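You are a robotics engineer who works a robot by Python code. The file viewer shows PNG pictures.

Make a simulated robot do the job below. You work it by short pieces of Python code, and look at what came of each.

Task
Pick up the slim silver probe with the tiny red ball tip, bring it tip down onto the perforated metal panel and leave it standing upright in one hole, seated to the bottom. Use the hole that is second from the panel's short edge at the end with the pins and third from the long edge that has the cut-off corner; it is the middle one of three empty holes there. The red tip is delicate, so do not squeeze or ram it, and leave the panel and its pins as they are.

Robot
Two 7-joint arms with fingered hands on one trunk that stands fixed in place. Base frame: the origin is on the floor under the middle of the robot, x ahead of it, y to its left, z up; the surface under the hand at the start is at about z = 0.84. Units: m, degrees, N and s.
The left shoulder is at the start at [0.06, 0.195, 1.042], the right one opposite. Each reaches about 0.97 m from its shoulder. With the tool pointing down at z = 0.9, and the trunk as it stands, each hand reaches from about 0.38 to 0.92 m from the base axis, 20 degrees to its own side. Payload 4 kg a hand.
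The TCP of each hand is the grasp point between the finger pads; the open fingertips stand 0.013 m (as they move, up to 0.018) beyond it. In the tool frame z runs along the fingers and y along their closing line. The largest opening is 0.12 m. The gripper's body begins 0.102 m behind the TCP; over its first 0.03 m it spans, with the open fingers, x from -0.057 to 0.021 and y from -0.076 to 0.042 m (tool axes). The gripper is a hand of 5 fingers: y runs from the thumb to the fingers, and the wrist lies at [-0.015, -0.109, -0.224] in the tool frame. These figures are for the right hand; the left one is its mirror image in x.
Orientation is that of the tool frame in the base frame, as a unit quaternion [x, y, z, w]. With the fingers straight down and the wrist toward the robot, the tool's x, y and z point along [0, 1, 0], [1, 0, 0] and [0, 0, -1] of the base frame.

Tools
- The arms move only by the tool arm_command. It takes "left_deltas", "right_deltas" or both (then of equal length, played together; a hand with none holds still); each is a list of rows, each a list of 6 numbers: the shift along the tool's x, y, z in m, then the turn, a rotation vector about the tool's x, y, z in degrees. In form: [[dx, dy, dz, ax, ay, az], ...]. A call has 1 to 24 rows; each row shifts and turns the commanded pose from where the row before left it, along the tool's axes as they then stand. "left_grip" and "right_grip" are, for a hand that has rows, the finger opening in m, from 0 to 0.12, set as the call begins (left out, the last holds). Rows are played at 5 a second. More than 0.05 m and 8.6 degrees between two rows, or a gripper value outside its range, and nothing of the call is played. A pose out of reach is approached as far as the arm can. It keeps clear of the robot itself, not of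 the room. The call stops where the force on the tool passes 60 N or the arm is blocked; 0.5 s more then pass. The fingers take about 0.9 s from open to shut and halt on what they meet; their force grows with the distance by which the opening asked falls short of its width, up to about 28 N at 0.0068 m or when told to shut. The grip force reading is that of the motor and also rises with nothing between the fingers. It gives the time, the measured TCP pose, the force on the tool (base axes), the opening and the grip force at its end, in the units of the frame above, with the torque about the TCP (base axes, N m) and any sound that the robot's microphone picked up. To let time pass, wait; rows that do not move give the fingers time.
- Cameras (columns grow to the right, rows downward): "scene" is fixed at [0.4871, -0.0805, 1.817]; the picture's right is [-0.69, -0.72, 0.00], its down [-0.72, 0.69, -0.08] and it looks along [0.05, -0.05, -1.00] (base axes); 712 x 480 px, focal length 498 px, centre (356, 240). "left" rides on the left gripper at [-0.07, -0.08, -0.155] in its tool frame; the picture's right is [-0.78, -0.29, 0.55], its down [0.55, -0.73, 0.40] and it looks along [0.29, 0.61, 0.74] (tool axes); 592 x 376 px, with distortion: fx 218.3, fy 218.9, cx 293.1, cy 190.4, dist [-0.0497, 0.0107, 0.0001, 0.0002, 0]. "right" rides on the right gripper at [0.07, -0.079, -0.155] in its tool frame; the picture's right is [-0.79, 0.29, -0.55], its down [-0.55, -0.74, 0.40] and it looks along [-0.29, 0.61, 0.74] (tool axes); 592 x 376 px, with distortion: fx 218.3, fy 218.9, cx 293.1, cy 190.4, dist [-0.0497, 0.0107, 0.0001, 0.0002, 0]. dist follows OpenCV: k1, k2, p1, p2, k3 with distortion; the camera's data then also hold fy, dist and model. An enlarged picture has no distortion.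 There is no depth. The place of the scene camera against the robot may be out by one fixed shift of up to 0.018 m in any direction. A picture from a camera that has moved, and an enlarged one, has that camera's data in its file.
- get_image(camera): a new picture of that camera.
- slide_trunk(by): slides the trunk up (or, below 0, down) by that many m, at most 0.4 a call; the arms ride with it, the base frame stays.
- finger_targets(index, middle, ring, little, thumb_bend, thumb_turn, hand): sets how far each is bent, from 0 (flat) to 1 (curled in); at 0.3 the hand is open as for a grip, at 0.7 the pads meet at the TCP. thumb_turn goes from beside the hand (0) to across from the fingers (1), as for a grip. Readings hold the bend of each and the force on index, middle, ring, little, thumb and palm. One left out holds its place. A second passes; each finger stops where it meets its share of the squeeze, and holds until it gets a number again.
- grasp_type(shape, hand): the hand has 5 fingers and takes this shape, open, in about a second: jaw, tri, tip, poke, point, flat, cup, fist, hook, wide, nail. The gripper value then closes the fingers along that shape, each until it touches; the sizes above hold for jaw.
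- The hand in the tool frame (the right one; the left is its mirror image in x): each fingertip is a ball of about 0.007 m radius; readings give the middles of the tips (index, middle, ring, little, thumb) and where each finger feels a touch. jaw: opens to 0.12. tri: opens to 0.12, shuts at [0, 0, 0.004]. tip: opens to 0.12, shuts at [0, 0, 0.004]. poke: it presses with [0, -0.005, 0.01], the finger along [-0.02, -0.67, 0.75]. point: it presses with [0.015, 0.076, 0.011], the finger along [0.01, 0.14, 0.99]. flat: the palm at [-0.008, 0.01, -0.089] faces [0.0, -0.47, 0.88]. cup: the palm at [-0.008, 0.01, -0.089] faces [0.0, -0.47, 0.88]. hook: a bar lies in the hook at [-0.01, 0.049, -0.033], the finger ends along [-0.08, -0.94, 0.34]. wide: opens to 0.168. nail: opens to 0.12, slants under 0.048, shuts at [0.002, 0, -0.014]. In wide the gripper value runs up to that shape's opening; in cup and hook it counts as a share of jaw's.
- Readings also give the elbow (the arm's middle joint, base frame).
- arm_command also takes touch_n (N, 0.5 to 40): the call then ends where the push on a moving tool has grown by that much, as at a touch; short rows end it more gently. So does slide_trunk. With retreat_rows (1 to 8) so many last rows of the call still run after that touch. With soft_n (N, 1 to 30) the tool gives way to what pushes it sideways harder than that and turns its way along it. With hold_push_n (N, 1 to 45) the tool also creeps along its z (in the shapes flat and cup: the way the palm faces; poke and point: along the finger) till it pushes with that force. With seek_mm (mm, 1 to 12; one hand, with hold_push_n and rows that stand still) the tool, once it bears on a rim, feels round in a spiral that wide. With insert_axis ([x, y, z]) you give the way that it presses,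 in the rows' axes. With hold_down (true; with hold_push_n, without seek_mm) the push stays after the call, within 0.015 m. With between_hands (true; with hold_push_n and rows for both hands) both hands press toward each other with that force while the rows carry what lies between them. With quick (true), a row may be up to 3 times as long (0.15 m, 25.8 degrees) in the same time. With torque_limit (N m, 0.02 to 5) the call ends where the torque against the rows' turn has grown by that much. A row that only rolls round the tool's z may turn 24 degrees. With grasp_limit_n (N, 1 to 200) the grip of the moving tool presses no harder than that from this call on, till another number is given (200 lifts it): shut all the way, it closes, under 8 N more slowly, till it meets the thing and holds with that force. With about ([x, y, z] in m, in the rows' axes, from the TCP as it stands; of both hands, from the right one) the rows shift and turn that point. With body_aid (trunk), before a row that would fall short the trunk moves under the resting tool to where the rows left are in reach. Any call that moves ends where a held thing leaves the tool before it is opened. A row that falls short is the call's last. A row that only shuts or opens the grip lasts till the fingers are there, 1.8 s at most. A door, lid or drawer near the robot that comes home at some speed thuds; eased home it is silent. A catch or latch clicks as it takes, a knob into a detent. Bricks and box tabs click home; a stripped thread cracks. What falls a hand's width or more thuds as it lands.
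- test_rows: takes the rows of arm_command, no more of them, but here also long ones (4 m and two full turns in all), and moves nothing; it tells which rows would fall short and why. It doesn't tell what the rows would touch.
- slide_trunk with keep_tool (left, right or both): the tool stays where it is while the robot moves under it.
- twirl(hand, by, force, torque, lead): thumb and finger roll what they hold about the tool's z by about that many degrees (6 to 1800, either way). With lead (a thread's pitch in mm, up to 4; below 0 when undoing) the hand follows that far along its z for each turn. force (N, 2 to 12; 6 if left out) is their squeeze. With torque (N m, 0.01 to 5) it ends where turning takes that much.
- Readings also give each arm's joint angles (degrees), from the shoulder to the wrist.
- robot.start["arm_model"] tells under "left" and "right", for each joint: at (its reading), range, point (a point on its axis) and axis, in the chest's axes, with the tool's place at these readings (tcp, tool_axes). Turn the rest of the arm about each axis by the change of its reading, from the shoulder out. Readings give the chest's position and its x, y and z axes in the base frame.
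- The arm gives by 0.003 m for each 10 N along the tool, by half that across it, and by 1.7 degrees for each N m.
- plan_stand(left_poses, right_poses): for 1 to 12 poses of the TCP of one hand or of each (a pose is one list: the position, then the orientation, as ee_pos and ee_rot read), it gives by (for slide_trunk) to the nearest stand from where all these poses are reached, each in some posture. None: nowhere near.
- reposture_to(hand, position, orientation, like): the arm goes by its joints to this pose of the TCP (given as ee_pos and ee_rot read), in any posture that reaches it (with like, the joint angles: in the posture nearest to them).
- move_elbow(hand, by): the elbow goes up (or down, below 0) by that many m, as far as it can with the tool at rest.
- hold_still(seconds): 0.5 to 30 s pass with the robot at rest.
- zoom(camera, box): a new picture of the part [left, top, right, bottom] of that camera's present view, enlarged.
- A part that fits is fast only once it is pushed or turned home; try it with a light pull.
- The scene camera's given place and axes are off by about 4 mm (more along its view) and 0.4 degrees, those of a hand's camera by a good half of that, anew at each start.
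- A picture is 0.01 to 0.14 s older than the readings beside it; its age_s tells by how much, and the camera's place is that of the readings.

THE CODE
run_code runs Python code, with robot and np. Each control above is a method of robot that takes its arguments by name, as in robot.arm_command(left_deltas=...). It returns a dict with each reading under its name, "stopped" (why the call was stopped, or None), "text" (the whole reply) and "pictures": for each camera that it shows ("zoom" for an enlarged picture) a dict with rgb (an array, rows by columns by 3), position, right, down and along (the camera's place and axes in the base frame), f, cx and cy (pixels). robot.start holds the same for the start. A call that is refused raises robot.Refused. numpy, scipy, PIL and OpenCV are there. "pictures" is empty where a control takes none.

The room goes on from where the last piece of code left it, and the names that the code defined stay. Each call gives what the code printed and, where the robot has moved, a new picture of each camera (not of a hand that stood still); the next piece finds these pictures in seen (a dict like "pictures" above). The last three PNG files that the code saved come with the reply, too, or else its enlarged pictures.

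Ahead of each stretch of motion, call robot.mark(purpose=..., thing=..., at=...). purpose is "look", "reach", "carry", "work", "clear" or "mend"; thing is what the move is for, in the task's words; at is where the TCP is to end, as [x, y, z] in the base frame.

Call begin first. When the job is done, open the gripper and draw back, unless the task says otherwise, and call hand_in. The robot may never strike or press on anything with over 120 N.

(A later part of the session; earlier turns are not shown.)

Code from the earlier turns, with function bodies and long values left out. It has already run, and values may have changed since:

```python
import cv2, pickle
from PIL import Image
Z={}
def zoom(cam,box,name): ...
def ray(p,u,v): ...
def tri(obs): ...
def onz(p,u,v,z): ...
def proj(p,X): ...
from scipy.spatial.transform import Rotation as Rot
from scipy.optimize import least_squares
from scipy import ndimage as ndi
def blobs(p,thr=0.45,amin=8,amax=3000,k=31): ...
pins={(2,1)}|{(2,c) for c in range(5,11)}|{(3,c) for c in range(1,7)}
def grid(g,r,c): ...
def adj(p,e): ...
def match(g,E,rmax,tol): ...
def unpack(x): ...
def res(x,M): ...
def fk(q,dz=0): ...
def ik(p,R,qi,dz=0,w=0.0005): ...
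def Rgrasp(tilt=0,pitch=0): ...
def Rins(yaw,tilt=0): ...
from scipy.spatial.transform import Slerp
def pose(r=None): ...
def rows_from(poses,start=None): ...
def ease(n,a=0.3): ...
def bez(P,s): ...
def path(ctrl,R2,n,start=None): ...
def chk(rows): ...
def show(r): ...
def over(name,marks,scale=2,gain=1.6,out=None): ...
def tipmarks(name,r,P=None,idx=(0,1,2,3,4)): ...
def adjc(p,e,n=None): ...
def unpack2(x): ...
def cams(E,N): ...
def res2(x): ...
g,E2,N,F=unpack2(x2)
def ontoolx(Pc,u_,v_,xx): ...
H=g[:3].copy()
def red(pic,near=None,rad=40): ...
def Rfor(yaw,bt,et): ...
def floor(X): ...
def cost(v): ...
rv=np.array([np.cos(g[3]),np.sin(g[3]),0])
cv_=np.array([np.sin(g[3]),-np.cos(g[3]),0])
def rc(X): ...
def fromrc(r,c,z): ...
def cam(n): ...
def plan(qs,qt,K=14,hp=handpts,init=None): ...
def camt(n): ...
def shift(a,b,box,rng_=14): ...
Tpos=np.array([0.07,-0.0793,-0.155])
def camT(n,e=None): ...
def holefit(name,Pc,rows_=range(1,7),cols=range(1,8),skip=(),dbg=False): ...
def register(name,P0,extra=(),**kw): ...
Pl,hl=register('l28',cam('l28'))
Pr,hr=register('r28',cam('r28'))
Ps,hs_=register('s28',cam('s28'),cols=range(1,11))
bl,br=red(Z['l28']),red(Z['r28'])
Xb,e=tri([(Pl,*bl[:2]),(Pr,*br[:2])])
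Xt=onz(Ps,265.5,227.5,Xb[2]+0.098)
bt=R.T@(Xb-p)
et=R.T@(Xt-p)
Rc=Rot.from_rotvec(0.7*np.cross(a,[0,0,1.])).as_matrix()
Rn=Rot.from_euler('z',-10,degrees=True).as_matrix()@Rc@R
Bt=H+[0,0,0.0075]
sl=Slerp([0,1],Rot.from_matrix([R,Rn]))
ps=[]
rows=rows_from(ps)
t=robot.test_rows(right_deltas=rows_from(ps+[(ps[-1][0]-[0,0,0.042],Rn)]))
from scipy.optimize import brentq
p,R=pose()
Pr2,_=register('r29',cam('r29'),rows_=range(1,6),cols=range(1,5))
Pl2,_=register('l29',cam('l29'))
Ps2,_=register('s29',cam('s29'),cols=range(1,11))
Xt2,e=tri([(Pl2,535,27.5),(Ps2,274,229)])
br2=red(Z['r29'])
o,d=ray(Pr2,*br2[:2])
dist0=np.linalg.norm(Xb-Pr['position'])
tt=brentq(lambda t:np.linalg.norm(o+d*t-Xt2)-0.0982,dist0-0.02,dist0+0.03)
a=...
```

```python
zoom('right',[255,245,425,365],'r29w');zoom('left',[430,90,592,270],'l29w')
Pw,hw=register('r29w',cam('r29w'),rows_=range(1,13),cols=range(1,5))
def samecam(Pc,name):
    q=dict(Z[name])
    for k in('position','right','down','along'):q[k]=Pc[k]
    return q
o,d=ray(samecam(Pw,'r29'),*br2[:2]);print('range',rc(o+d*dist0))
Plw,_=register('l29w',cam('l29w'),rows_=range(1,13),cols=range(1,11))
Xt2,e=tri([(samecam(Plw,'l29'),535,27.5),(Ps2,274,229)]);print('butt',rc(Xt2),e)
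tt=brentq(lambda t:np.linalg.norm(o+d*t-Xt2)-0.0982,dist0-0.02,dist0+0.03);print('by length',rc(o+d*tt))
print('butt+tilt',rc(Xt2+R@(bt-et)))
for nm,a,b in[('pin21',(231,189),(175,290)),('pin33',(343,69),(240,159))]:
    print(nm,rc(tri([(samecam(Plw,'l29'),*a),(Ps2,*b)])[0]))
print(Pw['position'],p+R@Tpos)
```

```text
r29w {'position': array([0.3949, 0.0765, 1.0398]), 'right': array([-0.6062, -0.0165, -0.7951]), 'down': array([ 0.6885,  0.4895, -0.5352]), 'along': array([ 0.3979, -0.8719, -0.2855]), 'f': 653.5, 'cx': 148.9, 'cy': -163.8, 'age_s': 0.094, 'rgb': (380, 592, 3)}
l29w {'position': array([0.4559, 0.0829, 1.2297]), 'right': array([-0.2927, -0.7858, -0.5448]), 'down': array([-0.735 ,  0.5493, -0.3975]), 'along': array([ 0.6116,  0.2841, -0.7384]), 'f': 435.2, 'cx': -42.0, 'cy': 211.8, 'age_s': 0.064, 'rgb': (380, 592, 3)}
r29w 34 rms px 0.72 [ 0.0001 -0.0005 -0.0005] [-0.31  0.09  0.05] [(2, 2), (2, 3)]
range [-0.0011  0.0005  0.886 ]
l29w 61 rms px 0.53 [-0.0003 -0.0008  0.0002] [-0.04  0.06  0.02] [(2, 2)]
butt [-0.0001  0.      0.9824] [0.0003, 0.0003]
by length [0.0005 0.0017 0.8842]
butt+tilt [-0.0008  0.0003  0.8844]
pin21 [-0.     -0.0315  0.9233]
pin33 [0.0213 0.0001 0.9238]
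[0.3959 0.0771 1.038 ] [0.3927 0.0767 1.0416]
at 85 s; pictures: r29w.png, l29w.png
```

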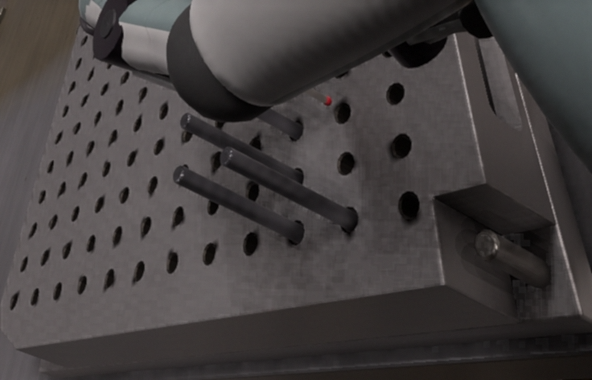

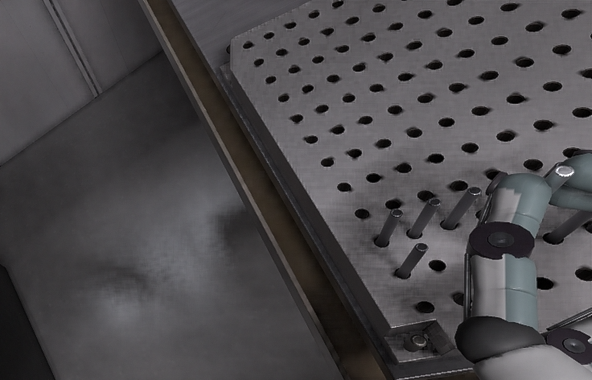

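```python
robot.mark(purpose='carry',thing='slim silver probe into the hole',at=[0.499,-0.061,0.941])
p,R=pose()
lat=0.0005*rv-0.0009*cv_
steps=[lat*0.6+[0,0,-0.0008],lat*0.4+[0,0,-0.001]]+[np.array([0,0,-0.001])]*8
rows=[[*map(float,R.T@s_),0,0,0] for s_ in steps]
last=robot.arm_command(right_deltas=rows,touch_n=2.0);show(last)
zoom('right',[335,262,385,300],'r30');zoom('scene',[320,240,400,310],'s30');over('r30',[],gain=1.8)
```

```text
time: 87.3
right_ee_pos: [0.4998, -0.0607, 0.9617]
right_ee_rot: [0.684, -0.162, 0.694, 0.155]
right_contact_force: [-0.2, -0.3, -1.3]
right_wrist_torque: [0.05, 0.0, 0.01]
right_finger_gap: 0.0008
right_grip_force: 5.7
right_shape: tri
right_bend: [0.7, 0.7, 1.0, 1.0, 0.69, 1.0]
right_finger forces: [3.2, 2.7, 0.0, 0.1, 5.7, 0.0]
right_fingertips: [[0.0075, 0.0061, 0.0046], [-0.0085, 0.0068, 0.0042], [-0.0244, -0.0062, -0.0791], [-0.0373, -0.0063, -0.0833], [-0.0004, -0.009, 0.0039]]
right_touch: [[0.0077, 0.0007, 0.0044], [-0.0095, 0.0024, 0.0049], -, -, [0.0, -0.0035, 0.0035]]
right_joint angles: [-86.2, 76.4, -52.1, 107.0, 133.0, -72.2, 45.7]
right_elbow: [0.1132, 0.1087, 1.2125]
right joints allow a turn about the tool's z of: [80.0, -20.0]
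trunk travel left (down, up): [-0.461, 0.129]
chest position: [0.002, 0.0015, 1.0387]
r30 {'position': array([0.3949, 0.0778, 1.0304]), 'right': array([-0.6059, -0.0159, -0.7954]), 'down': array([ 0.6879,  0.4916, -0.534 ]), 'along': array([ 0.3996, -0.8706, -0.287 ]), 'f': 2089.9, 'cx': -354.7, 'cy': -688.3, 'age_s': 0.069, 'rgb': (380, 592, 3)}
s30 {'position': array([ 0.4871, -0.0805,  1.817 ]), 'right': array([-0.6895, -0.7243,  0.    ]), 'down': array([-0.7222,  0.6876, -0.0752]), 'along': array([ 0.0545, -0.0519, -0.9972]), 'f': 3412.1, 'cx': 328.6, 'cy': -0.0, 'age_s': 0.064, 'rgb': (480, 712, 3)}
at 87 s; pictures: scene, right, r30.png, s30.png, r30_o.png
```

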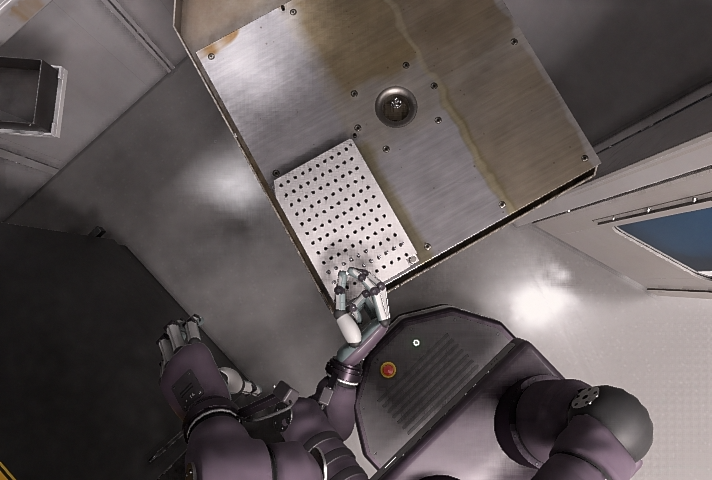

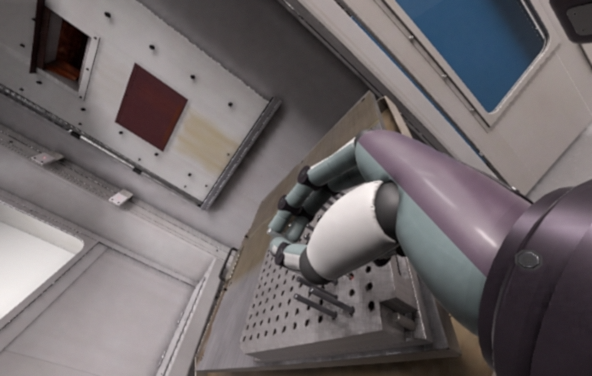

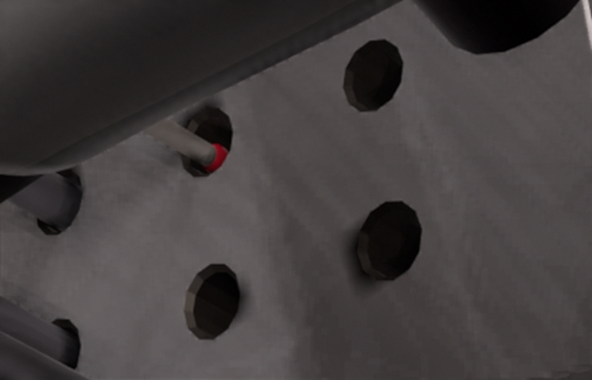

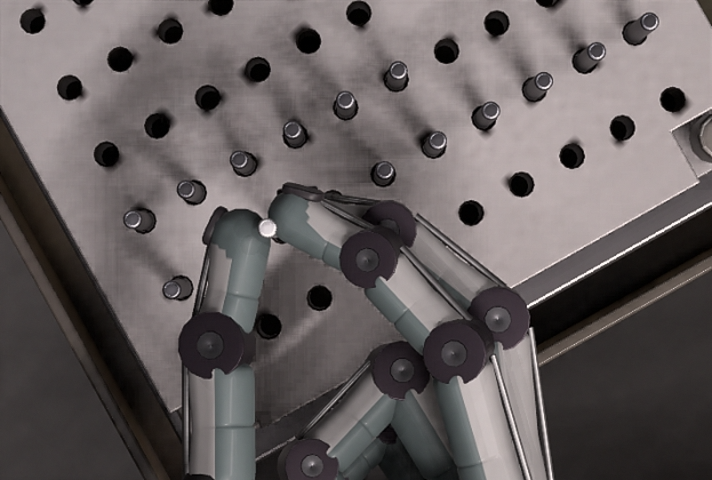

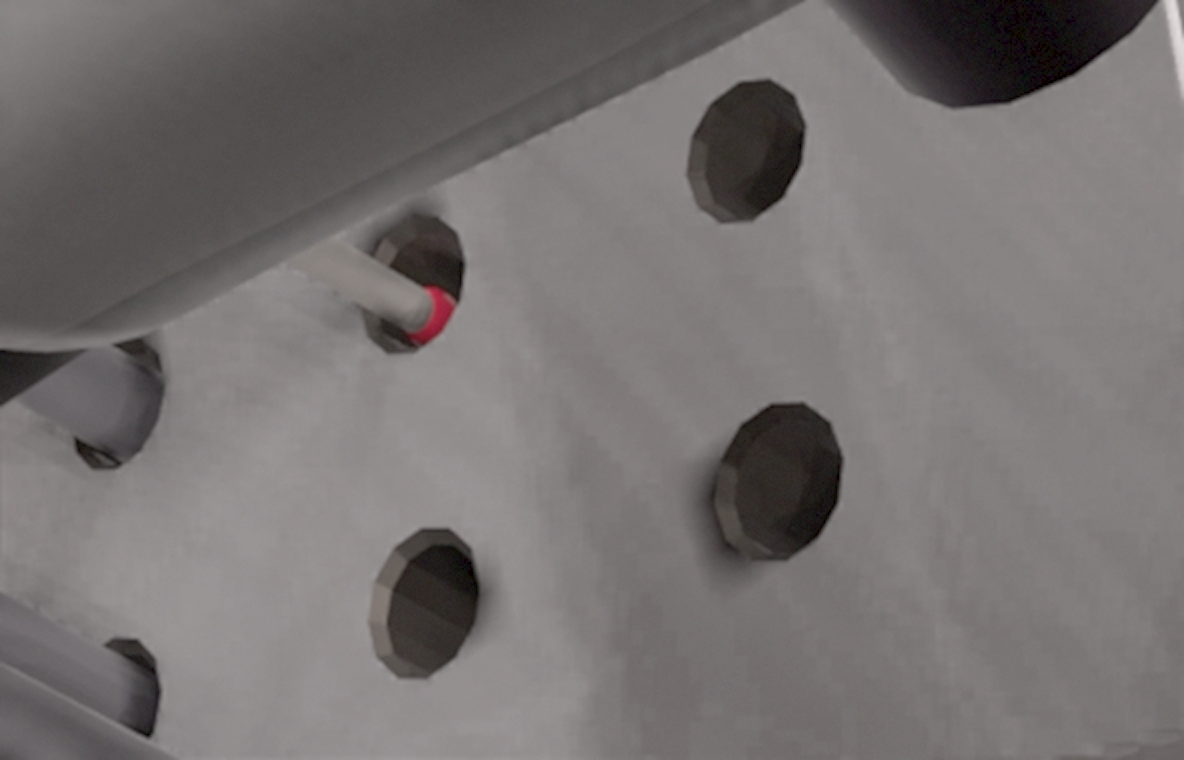

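```python
p,R=pose();z_mouth=p[2]
lat=-0.0007*rv+0.0005*cv_
steps=[lat*0.6+[0,0,-0.0008],lat*0.4+[0,0,-0.0012]]+[np.array([0,0,-d_]) for d_ in [0.002,0.0025,0.0025,0.0025,0.002,0.0015,0.001]+[0.0006]*15]
rows=[[*map(float,R.T@s_),0,0,0] for s_ in steps]
last=robot.arm_command(right_deltas=rows,touch_n=1.8);show(last)
print('down',z_mouth-last['right_ee_pos'][2])
zoom('right',[290,235,390,315],'r31');zoom('scene',[320,240,400,310],'s31');zoom('left',[495,165,592,250],'l31')
```

```text
time: 91.3
right_ee_pos: [0.4992, -0.0612, 0.9417]
right_ee_rot: [0.685, -0.163, 0.693, 0.155]
right_contact_force: [-0.9, 0.5, 0.5]
right_wrist_torque: [-0.03, 0.01, -0.03]
right_finger_gap: 0.0008
right_grip_force: 5.7
right_shape: tri
right_bend: [0.7, 0.7, 1.0, 1.0, 0.69, 1.0]
right_finger forces: [3.1, 2.8, 0.0, 0.0, 5.7, 0.0]
right_fingertips: [[0.0075, 0.0061, 0.0046], [-0.0085, 0.0068, 0.0042], [-0.0244, -0.0062, -0.0791], [-0.0373, -0.0063, -0.0833], [0.0001, -0.0089, 0.0036]]
right_touch: [[0.0073, 0.0012, 0.0048], [-0.0088, 0.0014, 0.0039], -, -, [-0.0007, -0.0021, 0.0034]]
right_joint angles: [-85.1, 78.5, -50.7, 106.3, 133.8, -71.7, 47.4]
right_elbow: [0.1185, 0.1166, 1.2004]
right joints allow a turn about the tool's z of: [90.0, -20.0]
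trunk travel left (down, up): [-0.462, 0.128]
chest position: [0.002, 0.0015, 1.0387]
stopped in row 18 (right hand): the force on the tool changed by as much as was asked; the commanded pose now lies on the row's line, as far along as the tool got
down 0.020000000000000018
r31 {'position': array([0.3949, 0.0775, 1.0119]), 'right': array([-0.6078, -0.0148, -0.794 ]), 'down': array([ 0.687 ,  0.4917, -0.5351]), 'along': array([ 0.3983, -0.8706, -0.2887]), 'f': 1002.4, 'cx': 75.3, 'cy': -204.8, 'age_s': 0.075, 'rgb': (380, 592, 3)}
s31 {'position': array([ 0.4871, -0.0805,  1.817 ]), 'right': array([-0.6895, -0.7243,  0.    ]), 'down': array([-0.7222,  0.6876, -0.0752]), 'along': array([ 0.0545, -0.0519, -0.9972]), 'f': 3412.1, 'cx': 328.6, 'cy': -0.0, 'age_s': 0.07, 'rgb': (480, 712, 3)}
l31 {'position': array([0.456 , 0.083 , 1.2296]), 'right': array([-0.2928, -0.7858, -0.5447]), 'down': array([-0.7351,  0.5493, -0.3973]), 'along': array([ 0.6114,  0.2841, -0.7386]), 'f': 922.3, 'cx': -751.5, 'cy': 113.4, 'age_s': 0.079, 'rgb': (380, 592, 3)}
at 91 s; pictures: scene, right, r31.png, s31.png, l31.png
```

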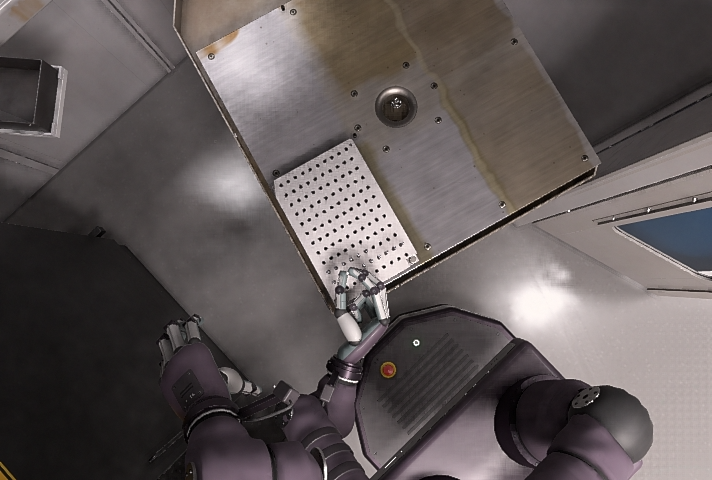

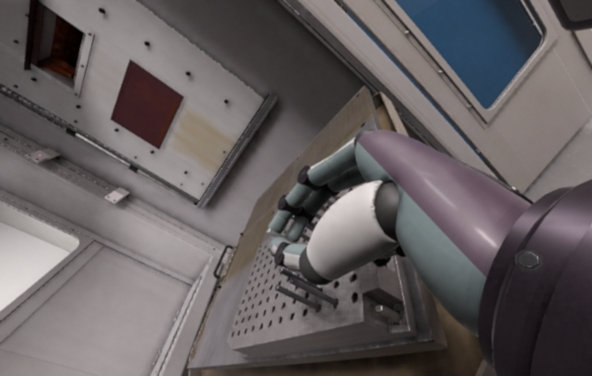

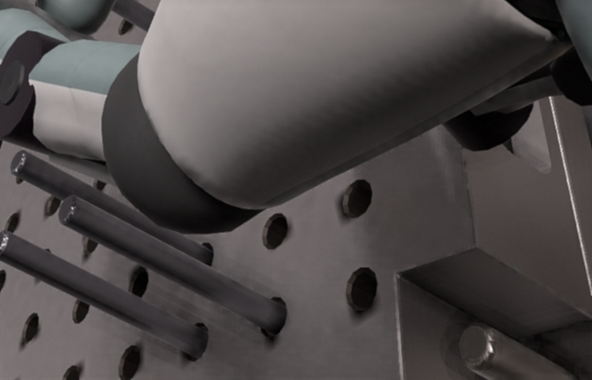

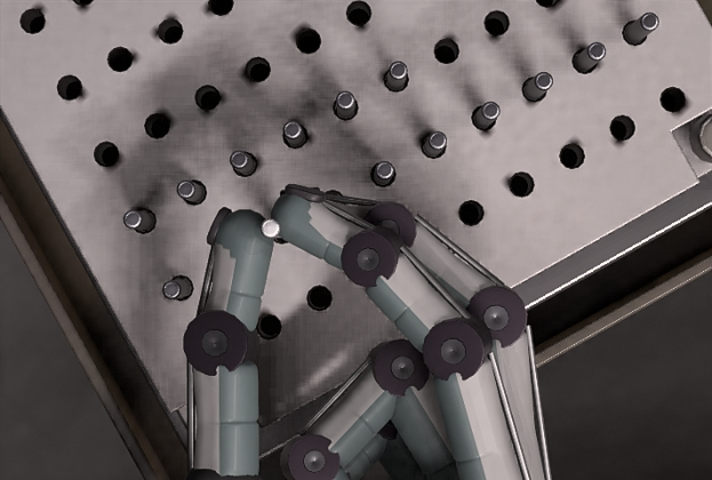

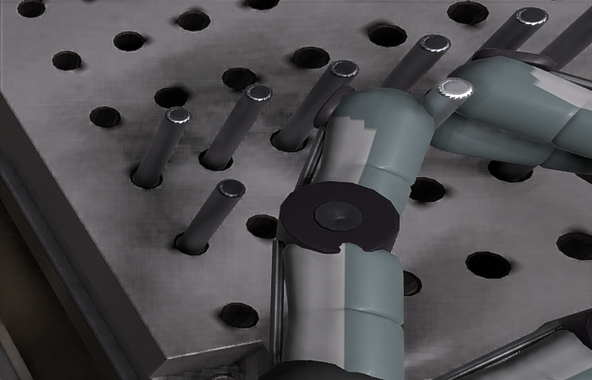

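```python
last=robot.hold_still(seconds=1.0);print(last['right_mean force'],last['right_ee_pos'],last['right_finger forces'])
Xt3,e=tri([(samecam(Plw,'l31'),455,89),(samecam(Ps2,'s31'),270.5,229)]);print('butt',rc(Xt3),e,'ball bottom depth',0.8785-(Xt3[2]+0.0011-0.0997))
zoom('right',[250,200,315,275],'r31b');print('butt in hand',onz(camT('r27'),219,167,0.0048))
```

```text
[-0.02, -0.05, 0.55] [0.4992, -0.0611, 0.9417] [3.0, 2.7, 0.1, 0.0, 5.7, 0.0]
butt [ 0.0009 -0.0013  0.9544] [0.0002, 0.0002] ball bottom depth 0.02273415321924277
r31b {'position': array([0.3949, 0.0775, 1.012 ]), 'right': array([-0.6077, -0.0147, -0.794 ]), 'down': array([ 0.687 ,  0.4918, -0.5349]), 'along': array([ 0.3984, -0.8705, -0.2887]), 'f': 1096.3, 'cx': 350.0, 'cy': -48.3, 'age_s': 0.071, 'rgb': (380, 592, 3)}
butt in hand [ 0.0117 -0.0022  0.0048]
at 92 s; pictures: scene, r31b.png
```

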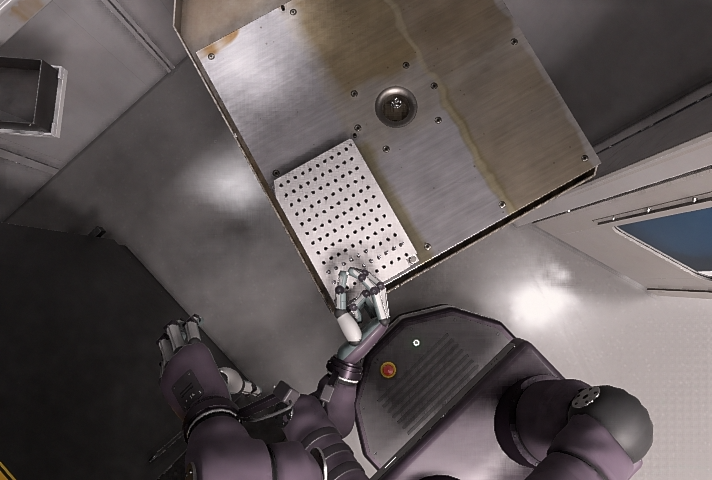

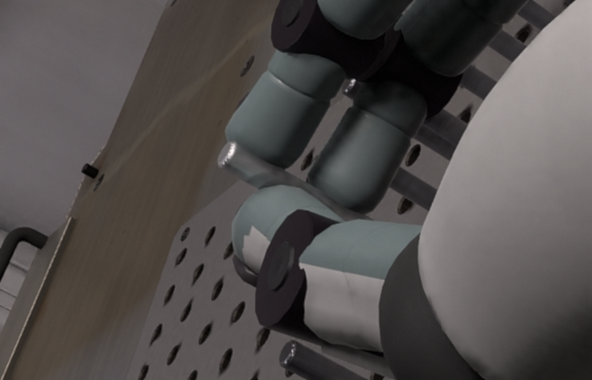

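```python
p,R=pose()
robot.mark(purpose='clear',thing='slim silver probe',at=[float(p[0]-0.03),float(p[1]+0.005),1.06])
steps=[0,0,0,0.002,0.005,0.008,0.010,0.010,0.008]
rows=[[*map(float,R.T@np.array([0,0,d_])),0,0,0] for d_ in steps]
last=robot.arm_command(right_deltas=rows,right_grip=0.015);show(last)
zoom('right',[290,225,410,325],'r32');zoom('scene',[320,240,400,310],'s32');zoom('left',[495,165,592,250],'l32')
```

```text
time: 95.2
right_ee_pos: [0.5001, -0.0609, 0.9872]
right_ee_rot: [0.684, -0.164, 0.694, 0.152]
right_contact_force: [-0.2, -0.1, -0.1]
right_wrist_torque: [0.02, 0.01, -0.01]
right_finger_gap: 0.0152
right_grip_force: 0.0
right_shape: tri
right_bend: [0.65, 0.65, 0.95, 0.96, 0.65, 1.0]
right_finger forces: [0.0, 0.0, 0.0, 0.0, 0.0, 0.0]
right_fingertips: [[0.0078, 0.0153, 0.0057], [-0.0086, 0.0149, 0.0046], [-0.0244, -0.0092, -0.0664], [-0.0367, -0.0111, -0.0731], [0.0001, -0.0153, 0.0037]]
right_joint angles: [-87.1, 72.8, -53.0, 107.9, 131.1, -73.4, 44.5]
right_elbow: [0.1081, 0.0985, 1.2339]
right joints allow a turn about the tool's z of: [70.0, -30.0]
trunk travel left (down, up): [-0.462, 0.128]
chest position: [0.0019, 0.0014, 1.0387]
r32 {'position': array([0.3945, 0.0766, 1.056 ]), 'right': array([-0.6034, -0.0114, -0.7974]), 'down': array([ 0.6897,  0.4946, -0.529 ]), 'along': array([ 0.4004, -0.869 , -0.2905]), 'f': 798.7, 'cx': 81.4, 'cy': -126.5, 'age_s': 0.078, 'rgb': (380, 592, 3)}
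s32 {'position': array([ 0.4871, -0.0805,  1.817 ]), 'right': array([-0.6895, -0.7243,  0.    ]), 'down': array([-0.7222,  0.6876, -0.0752]), 'along': array([ 0.0545, -0.0519, -0.9972]), 'f': 3412.1, 'cx': 328.6, 'cy': -0.0, 'age_s': 0.073, 'rgb': (480, 712, 3)}
l32 {'position': array([0.4561, 0.0832, 1.2296]), 'right': array([-0.2927, -0.786 , -0.5444]), 'down': array([-0.7352,  0.549 , -0.3975]), 'along': array([ 0.6113,  0.284 , -0.7387]), 'f': 922.3, 'cx': -751.5, 'cy': 113.4, 'age_s': 0.082, 'rgb': (380, 592, 3)}
at 95 s; pictures: scene, right, r32.png, s32.png, l32.png
```

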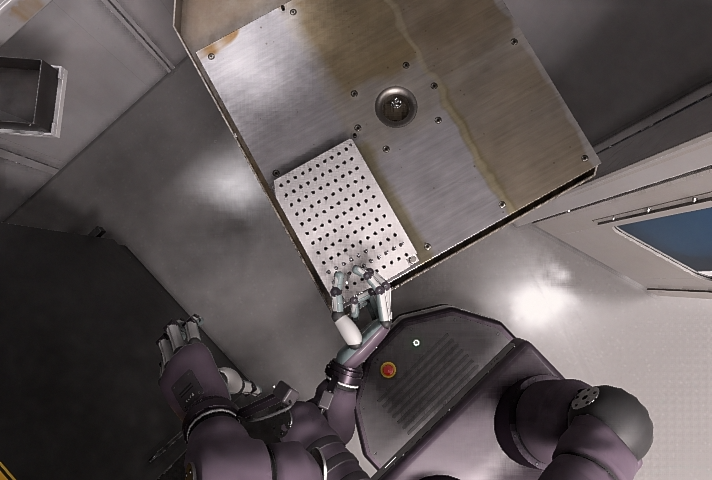

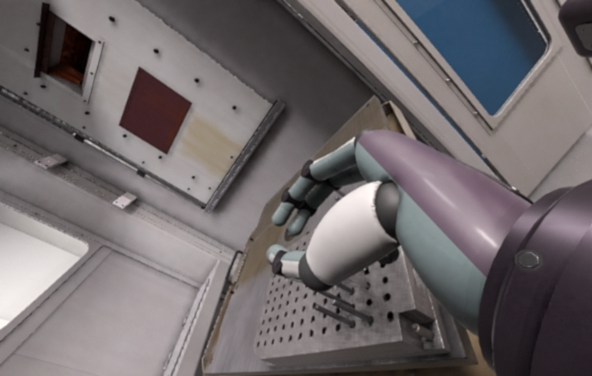

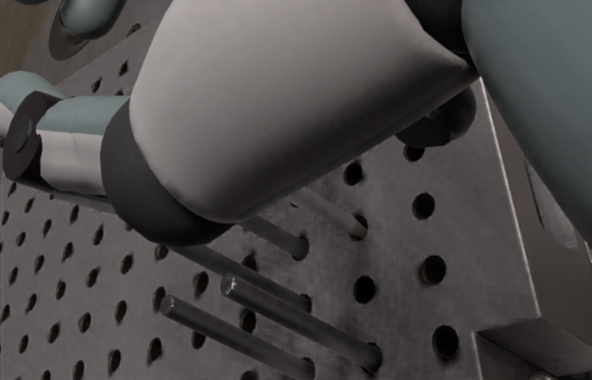

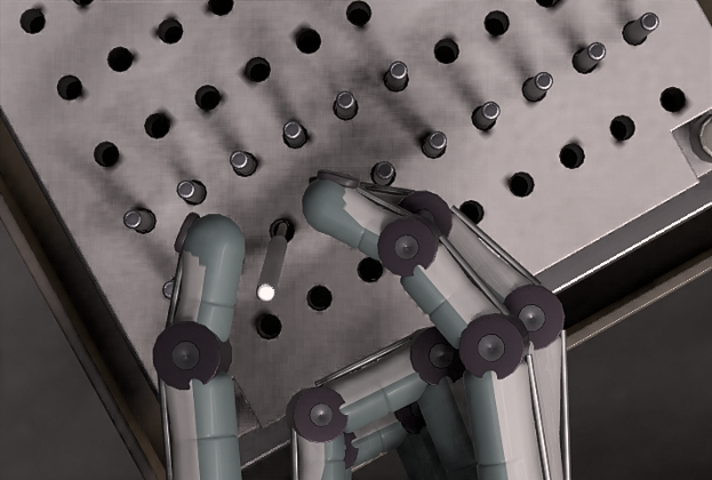

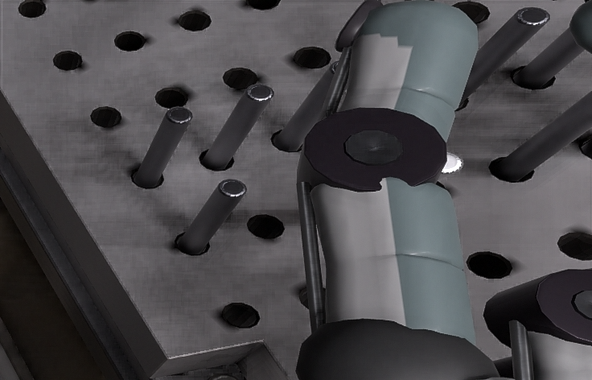

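```python
zoom('right',[340,262,385,297],'r33');over('r33',[],gain=2.2)
zoom('scene',[338,266,360,288],'s33');over('s33',[],scale=1,gain=2.2)
zoom('scene',[272,178,312,208],'s34');over('s34',[],scale=1,gain=2.4)
```

```text
r33 {'position': array([0.3945, 0.0766, 1.056 ]), 'right': array([-0.6034, -0.0114, -0.7974]), 'down': array([ 0.6897,  0.4946, -0.529 ]), 'along': array([ 0.4004, -0.869 , -0.2905]), 'f': 2273.2, 'cx': -437.7, 'cy': -749.5, 'age_s': 0.078, 'rgb': (380, 592, 3)}
s33 {'position': array([ 0.4871, -0.0805,  1.817 ]), 'right': array([-0.6895, -0.7243,  0.    ]), 'down': array([-0.7222,  0.6876, -0.0752]), 'along': array([ 0.0545, -0.0519, -0.9972]), 'f': 7961.6, 'cx': 468.0, 'cy': -352.0, 'age_s': 0.073, 'rgb': (480, 712, 3)}
s34 {'position': array([ 0.4871, -0.0805,  1.817 ]), 'right': array([-0.6895, -0.7243,  0.    ]), 'down': array([-0.7222,  0.6876, -0.0752]), 'along': array([ 0.0545, -0.0519, -0.9972]), 'f': 7961.6, 'cx': 1380.0, 'cy': 992.0, 'age_s': 0.073, 'rgb': (480, 712, 3)}
at 95 s; pictures: s33_o.png, s34.png, s34_o.png
```

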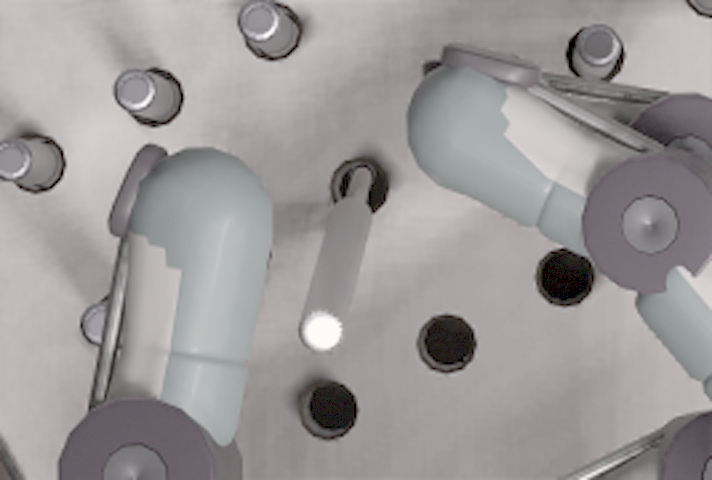

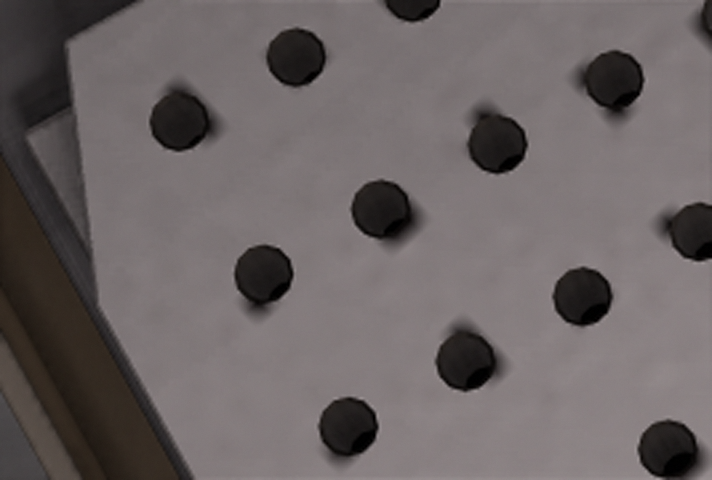

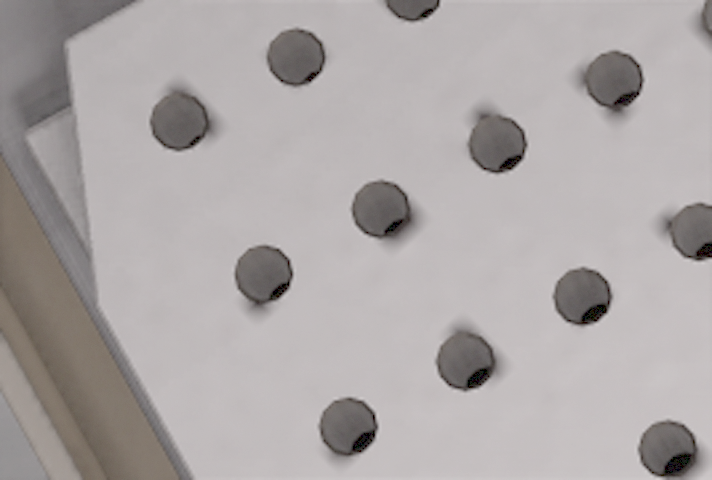

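View /workdir/runs/start0/r33_o.png

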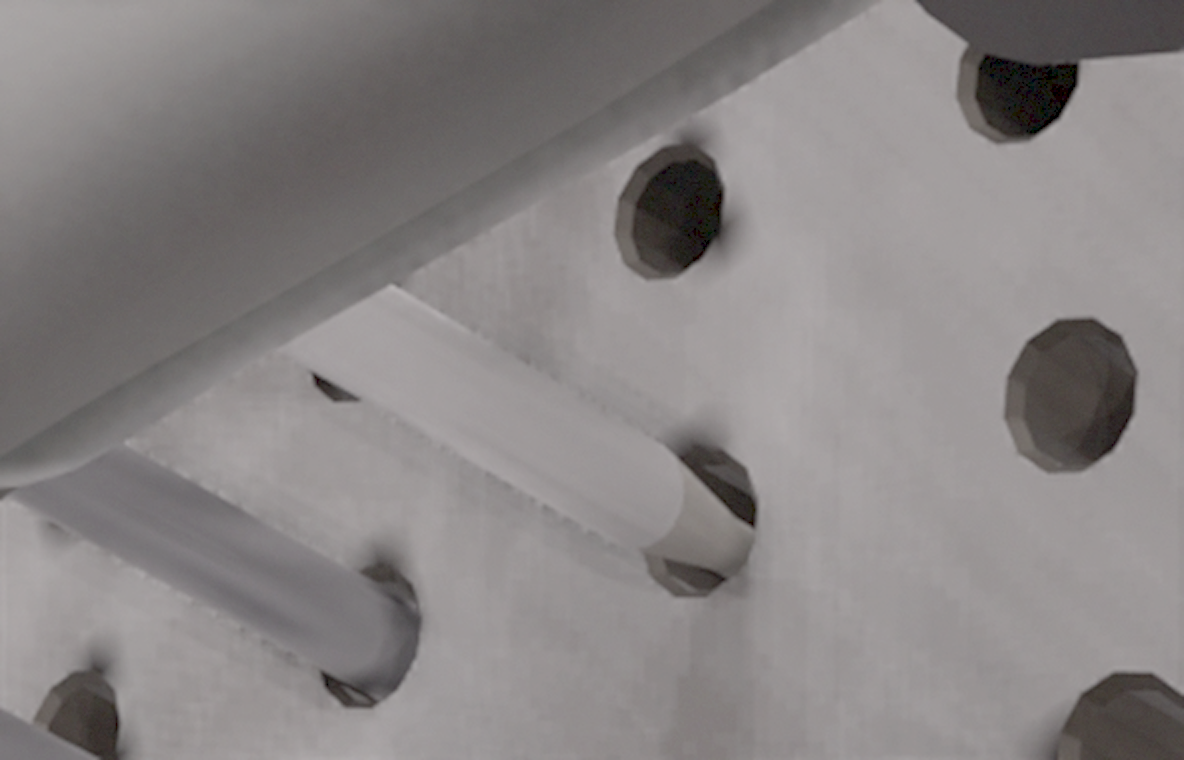

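```python
zoom('right',[255,245,425,365],'r33w');Pw3,_=register('r33w',cam('r33w'),rows_=range(1,13),cols=range(1,5),skip=[(2,3)])
Pr3=samecam(Pw3,'r33');Ps3=samecam(Ps2,'s33')
print('hole px',proj(Pr3,H),proj(Ps3,H),proj(Pr3,grid(g,2,4)),proj(Pr3,grid(g,1,3)))
Nk,e=tri([(Pr3,328,249),(Ps3,351.5,211)]);print('neck',rc(Nk),e,'above panel',Nk[2]-H[2])
o,d=ray(Ps3,321.5,331);tt=brentq(lambda t:np.linalg.norm(o+d*t-Nk)-0.0682,0.8,0.9);Xt4=o+d*tt;print('butt',rc(Xt4))
print('butt by left+scene',rc(tri([(samecam(Plw,'l32'),446,162),(Ps3,321.5,331)])[0]))
ax=(Xt4-Nk)/np.linalg.norm(Xt4-Nk);Bc=Nk-ax*0.030;print('lean',np.degrees(np.arccos(ax[2])),'ball centre',rc(Bc),'ball bottom depth',H[2]-Bc[2]+0.0015)
# depth of the bottoms from the dark crescents
P4=samecam(Ps2,'s34');gi=cv2.GaussianBlur(cv2.cvtColor(Z['s34']['rgb'],cv2.COLOR_RGB2GRAY).astype(np.float32),(0,0),1)
for r,c,cx_,cy_ in[(11,1,264,274),(11,2,381,209),(11,3,497,144),(10,1,348.5,426),(10,2,465.5,361),(10,3,582,296)]:
    X=onz(P4,cx_,cy_,H[2]);dv=proj(P4,X-[0,0,0.024])-(cx_,cy_);dv/=np.linalg.norm(dv)
    t_=np.arange(0,24,0.25);v=ndi.map_coordinates(gi,[cy_+t_*dv[1],cx_+t_*dv[0]],order=1);k=np.argmin(np.gradient(v))
    out=[]
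    for rb in(0.00275,0.003):
        pxe=np.array([cx_,cy_])+t_[k]*dv
        out.append(brentq(lambda D:np.linalg.norm((onz(P4,*pxe,H[2]-D)-X)[:2])-rb,0.019,0.05))
    print(r,c,t_[k],np.round(out,4))
```

```text
r33w {'position': array([0.3945, 0.0766, 1.056 ]), 'right': array([-0.6034, -0.0114, -0.7974]), 'down': array([ 0.6897,  0.4946, -0.529 ]), 'along': array([ 0.4004, -0.869 , -0.2905]), 'f': 653.5, 'cx': 148.9, 'cy': -163.8, 'age_s': 0.078, 'rgb': (380, 592, 3)}
r33w 36 rms px 0.56 [0.0003 0.0007 0.0006] [-0.26  0.07 -0.11] [(2, 2), (2, 4)]
hole px [349.8901 261.2352] [361.9611 187.5311] [334.6921 105.875 ] [535.8437 197.6065]
neck [-0.002 -0.002  0.884] [0.0003, 0.0003] above panel 0.00574291066905519
butt [-0.0123 -0.0103  0.9509]
butt by left+scene [-0.0126 -0.0101  0.9536]
lean 11.155576101890617 ball centre [0.0025 0.0016 0.8546] ball bottom depth 0.025190253094363235
11 1 17.5 [0.0223 0.0234]
11 2 16.75 [0.0222 0.0233]
11 3 17.0 [0.0225 0.0237]
10 1 14.0 [0.0225 0.0238]
10 2 13.25 [0.0224 0.0237]
10 3 13.0 [0.0225 0.0238]
at 95 s; pictures: r33w.png
```

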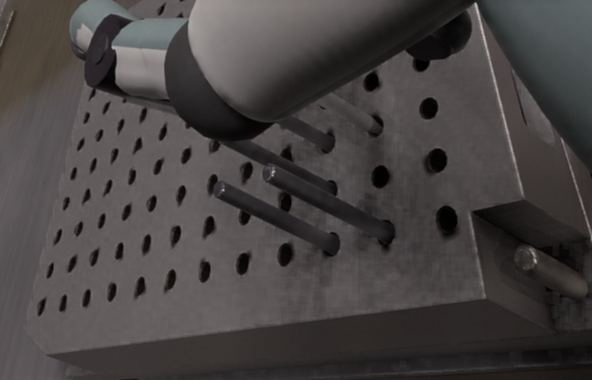

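```python
acc=None
for i in range(4):
    pz=robot.zoom(camera='scene',box=[290,215,340,250])['pictures']['zoom'];acc=pz['rgb'].astype(float) if acc is None else acc+pz['rgb']
Z['s35']=pz;gi=acc.mean(2)/4
Image.fromarray(np.clip(gi*5,0,255).astype(np.uint8)).resize((1424,960),Image.BICUBIC).save('s35_boost.png')
a=Z['s33']['rgb'].astype(float)[140:260,300:420]
Image.fromarray(np.clip(a*3.5,0,255).astype(np.uint8)).resize((840,840),Image.BICUBIC).save('s33_boost.png')
print(np.percentile(gi,[0.2,1,2,4,50]))
```

```text
[  0.1667   0.75     1.5833  14.5833 140.0833]
at 95 s; pictures: s35_boost.png, s33_boost.png
```

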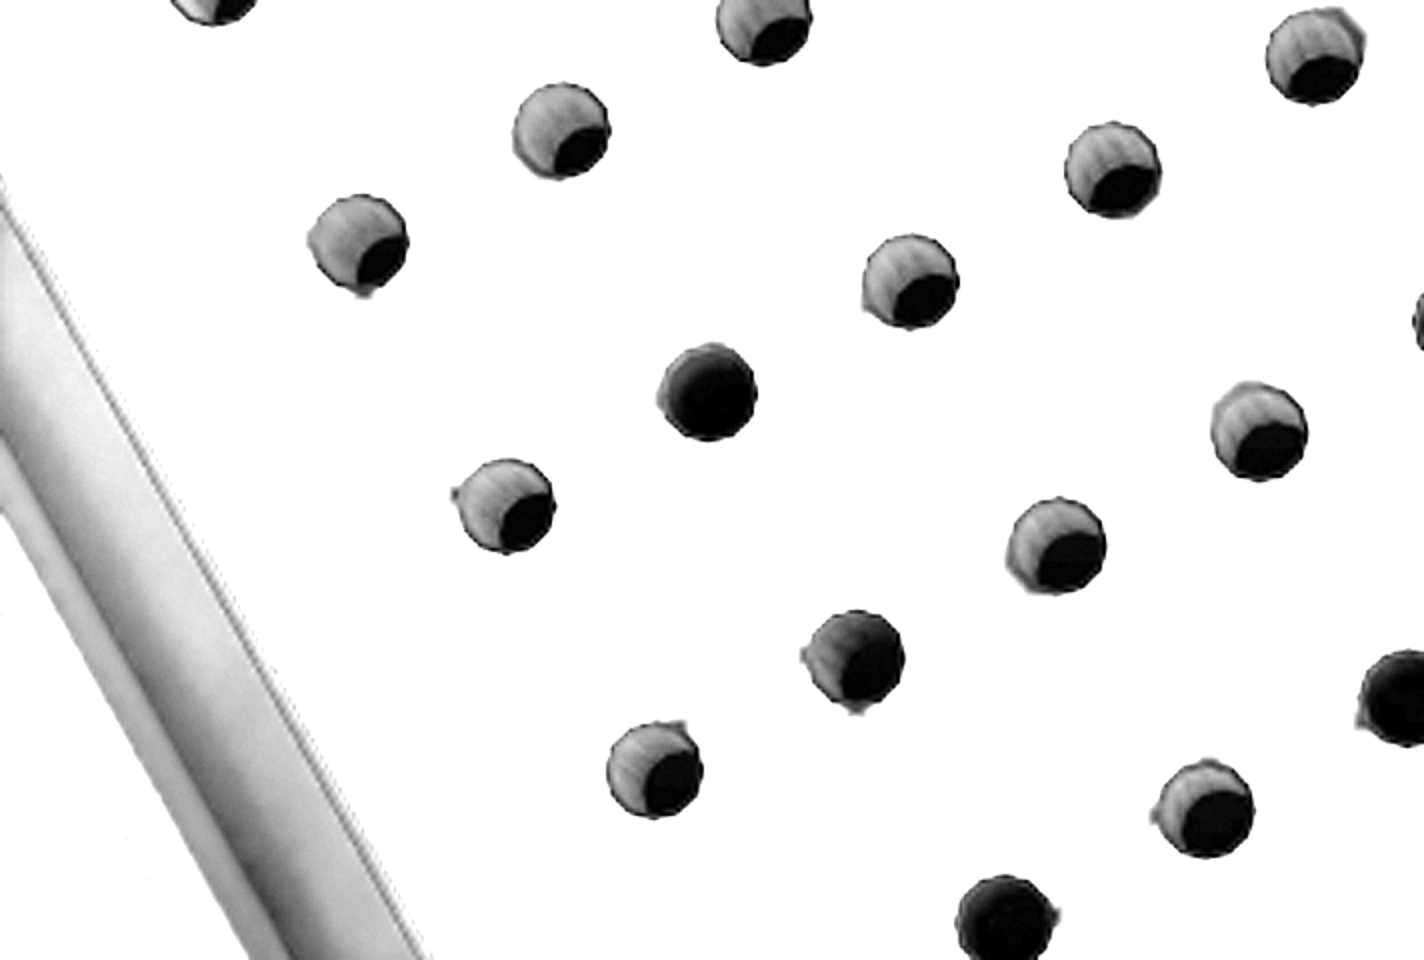

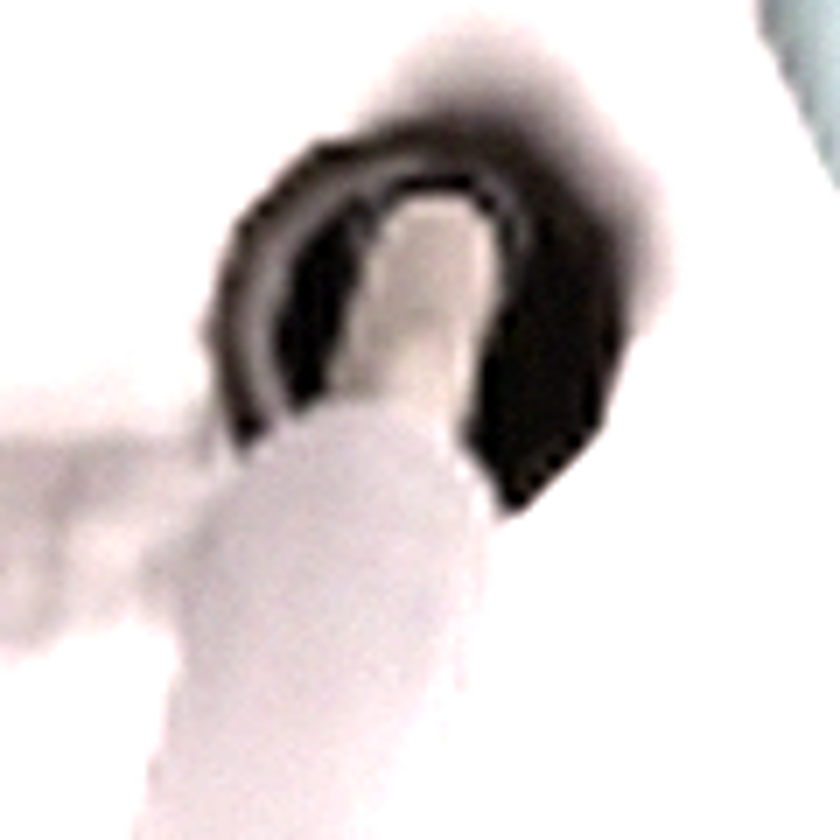

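```python
p,R=pose()
p_grip=np.array([0.4992,-0.0612,0.9417]);rod_grip=fromrc(0.0008,-0.0012,0.9417)
pc_t=R.T@(rod_grip-p_grip);print('pinch centre in tool',pc_t)
seat_t=pc_t+[0,0,0.0056]
ZG=0.943
ballp=fromrc(0.0014,0.0007,0.8555);buttp=fromrc(-0.01245,-0.0102,0.9525)
rod_at=lambda z_:ballp+(buttp-ballp)*(z_-ballp[2])/(buttp[2]-ballp[2])
goal=fromrc(0.0024,0.0025,ZG);dirp=goal-rod_at(ZG);dirp/=np.linalg.norm(dirp)
S0=rod_at(ZG)-R[:,2]*0.005-dirp*0.002;S0[2]=ZG
P0=S0-R@seat_t;print(rc(S0),P0,P0-p)
robot.mark(purpose='mend',thing='slim silver probe, to stand it upright',at=[float(a) for a in goal-R@seat_t])
ps=[(p+(P0-p)*[a,a,b],R) for a,b in[(0.15,0),(0.45,0.03),(0.75,0.12),(0.95,0.28),(1,0.5),(1,0.72),(1,0.9),(1,1),(1,1)]]
rows=rows_from(ps);t=robot.test_rows(right_deltas=rows);print(t['text'])
if 'every row' in t['text']:
    last=robot.arm_command(right_deltas=rows,right_grip=0.0005,grasp_limit_n=200);show(last)
    zoom('scene',[333,261,373,293],'s36');zoom('right',[250,200,315,275],'r36')
```

```text
pinch centre in tool [-0.0001 -0.0018  0.0063]
[-0.0175 -0.0115  0.943 ] [ 0.4789 -0.0443  0.9429] [-0.0212  0.0166 -0.0443]
every row is in reach
right fingertips at the last pose, as now bent (base frame): [[0.476, -0.06, 0.949], [0.476, -0.06, 0.932], [0.424, -0.006, 0.917], [0.418, -0.002, 0.903], [0.489, -0.032, 0.942]]
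time: 97.3
right_ee_pos: [0.4783, -0.0441, 0.9424]
right_ee_rot: [0.683, -0.165, 0.695, 0.152]
right_contact_force: [0.0, 0.4, 0.0]
right_wrist_torque: [0.06, 0.02, -0.02]
right_finger_gap: 0.0
right_grip_force: 27.7
right_shape: tri
right_bend: [0.7, 0.72, 1.0, 1.0, 0.73, 1.0]
right_finger forces: [0.0, 0.0, 0.1, 0.1, 0.0, 0.0]
right_fingertips: [[0.0064, 0.0049, 0.0066], [-0.0092, 0.0011, 0.0029], [-0.0243, -0.0077, -0.078], [-0.0383, -0.0072, -0.083], [0.0004, -0.0003, 0.002]]
right_joint angles: [-87.3, 77.9, -48.7, 106.6, 135.4, -74.4, 48.0]
right_elbow: [0.1049, 0.1163, 1.2058]
right joints allow a turn about the tool's z of: [70.0, -10.0]
trunk travel left (down, up): [-0.462, 0.128]
chest position: [0.0019, 0.0015, 1.0386]
s36 {'position': array([ 0.4871, -0.0805,  1.817 ]), 'right': array([-0.6895, -0.7243,  0.    ]), 'down': array([-0.7222,  0.6876, -0.0752]), 'along': array([ 0.0545, -0.0519, -0.9972]), 'f': 7464.0, 'cx': 401.0, 'cy': -315.0, 'age_s': 0.079, 'rgb': (480, 712, 3)}
r36 {'position': array([0.3726, 0.0942, 1.0101]), 'right': array([-0.6028, -0.0114, -0.7979]), 'down': array([ 0.6908,  0.4929, -0.529 ]), 'along': array([ 0.3993, -0.87  , -0.2892]), 'f': 1096.3, 'cx': 350.0, 'cy': -48.3, 'age_s': 0.084, 'rgb': (380, 592, 3)}
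at 97 s; pictures: scene, right, s36.png, r36.png
```

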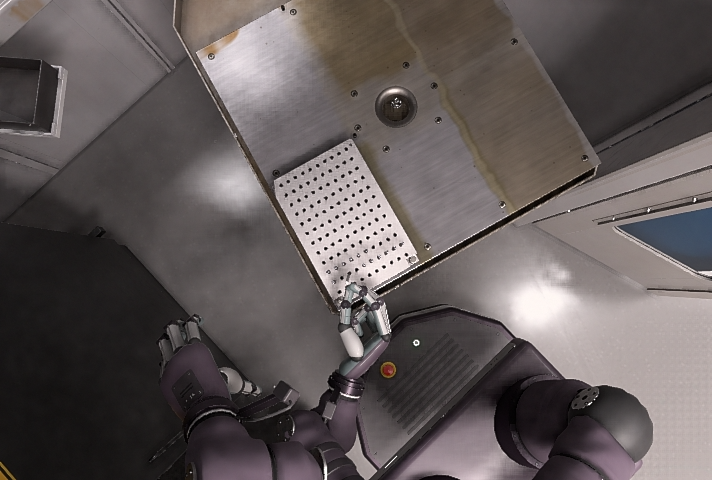

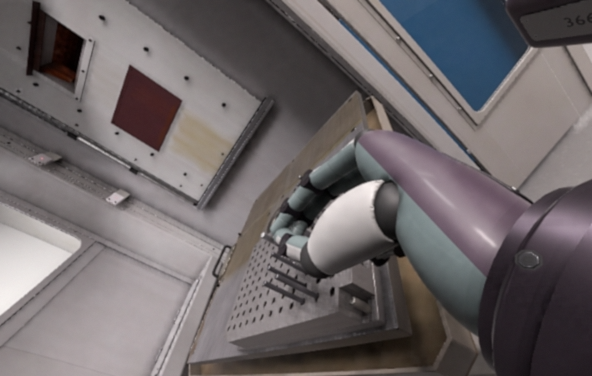

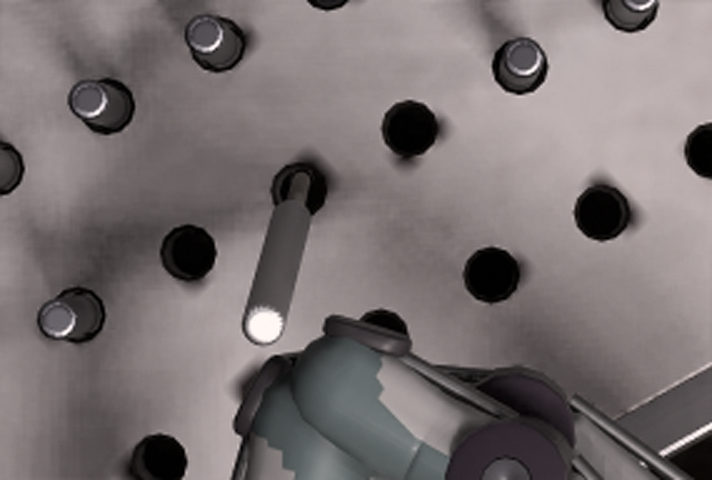

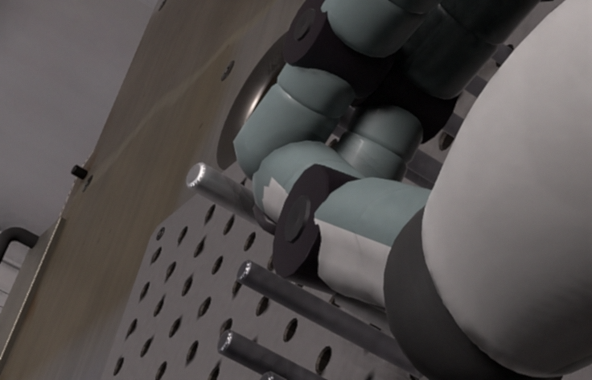

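```python
last=robot.arm_command(right_deltas=[[0]*6]*3,right_grip=0.0032);show(last)
zoom('scene',[333,261,373,293],'s37');over('s37',[],gain=1.5)
```

```text
time: 98.5
right_ee_pos: [0.4783, -0.0442, 0.9423]
right_ee_rot: [0.683, -0.164, 0.695, 0.152]
right_contact_force: [0.5, 0.3, -0.6]
right_mean force: [-0.21, -0.09, -0.04]
right_wrist_torque: [-0.01, -0.01, 0.0]
right_finger_gap: 0.0026
right_grip_force: 0.0
right_shape: tri
right_bend: [0.69, 0.69, 0.95, 0.96, 0.69, 1.0]
right_finger forces: [0.1, 0.0, 0.1, 0.0, 0.0, 0.0]
right_fingertips: [[0.0089, 0.0077, 0.005], [-0.0075, 0.0094, 0.0035], [-0.0244, -0.0114, -0.0659], [-0.0364, -0.0106, -0.0739], [0.0006, -0.009, 0.0046]]
right_joint angles: [-87.3, 77.9, -48.7, 106.7, 135.3, -74.3, 48.0]
right_elbow: [0.1049, 0.1163, 1.2058]
right joints allow a turn about the tool's z of: [70.0, -10.0]
trunk travel left (down, up): [-0.462, 0.128]
chest position: [0.0019, 0.0015, 1.0386]
s37 {'position': array([ 0.4871, -0.0805,  1.817 ]), 'right': array([-0.6895, -0.7243,  0.    ]), 'down': array([-0.7222,  0.6876, -0.0752]), 'along': array([ 0.0545, -0.0519, -0.9972]), 'f': 7464.0, 'cx': 401.0, 'cy': -315.0, 'age_s': 0.075, 'rgb': (480, 712, 3)}
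at 99 s; pictures: scene, s37.png, s37_o.png
```

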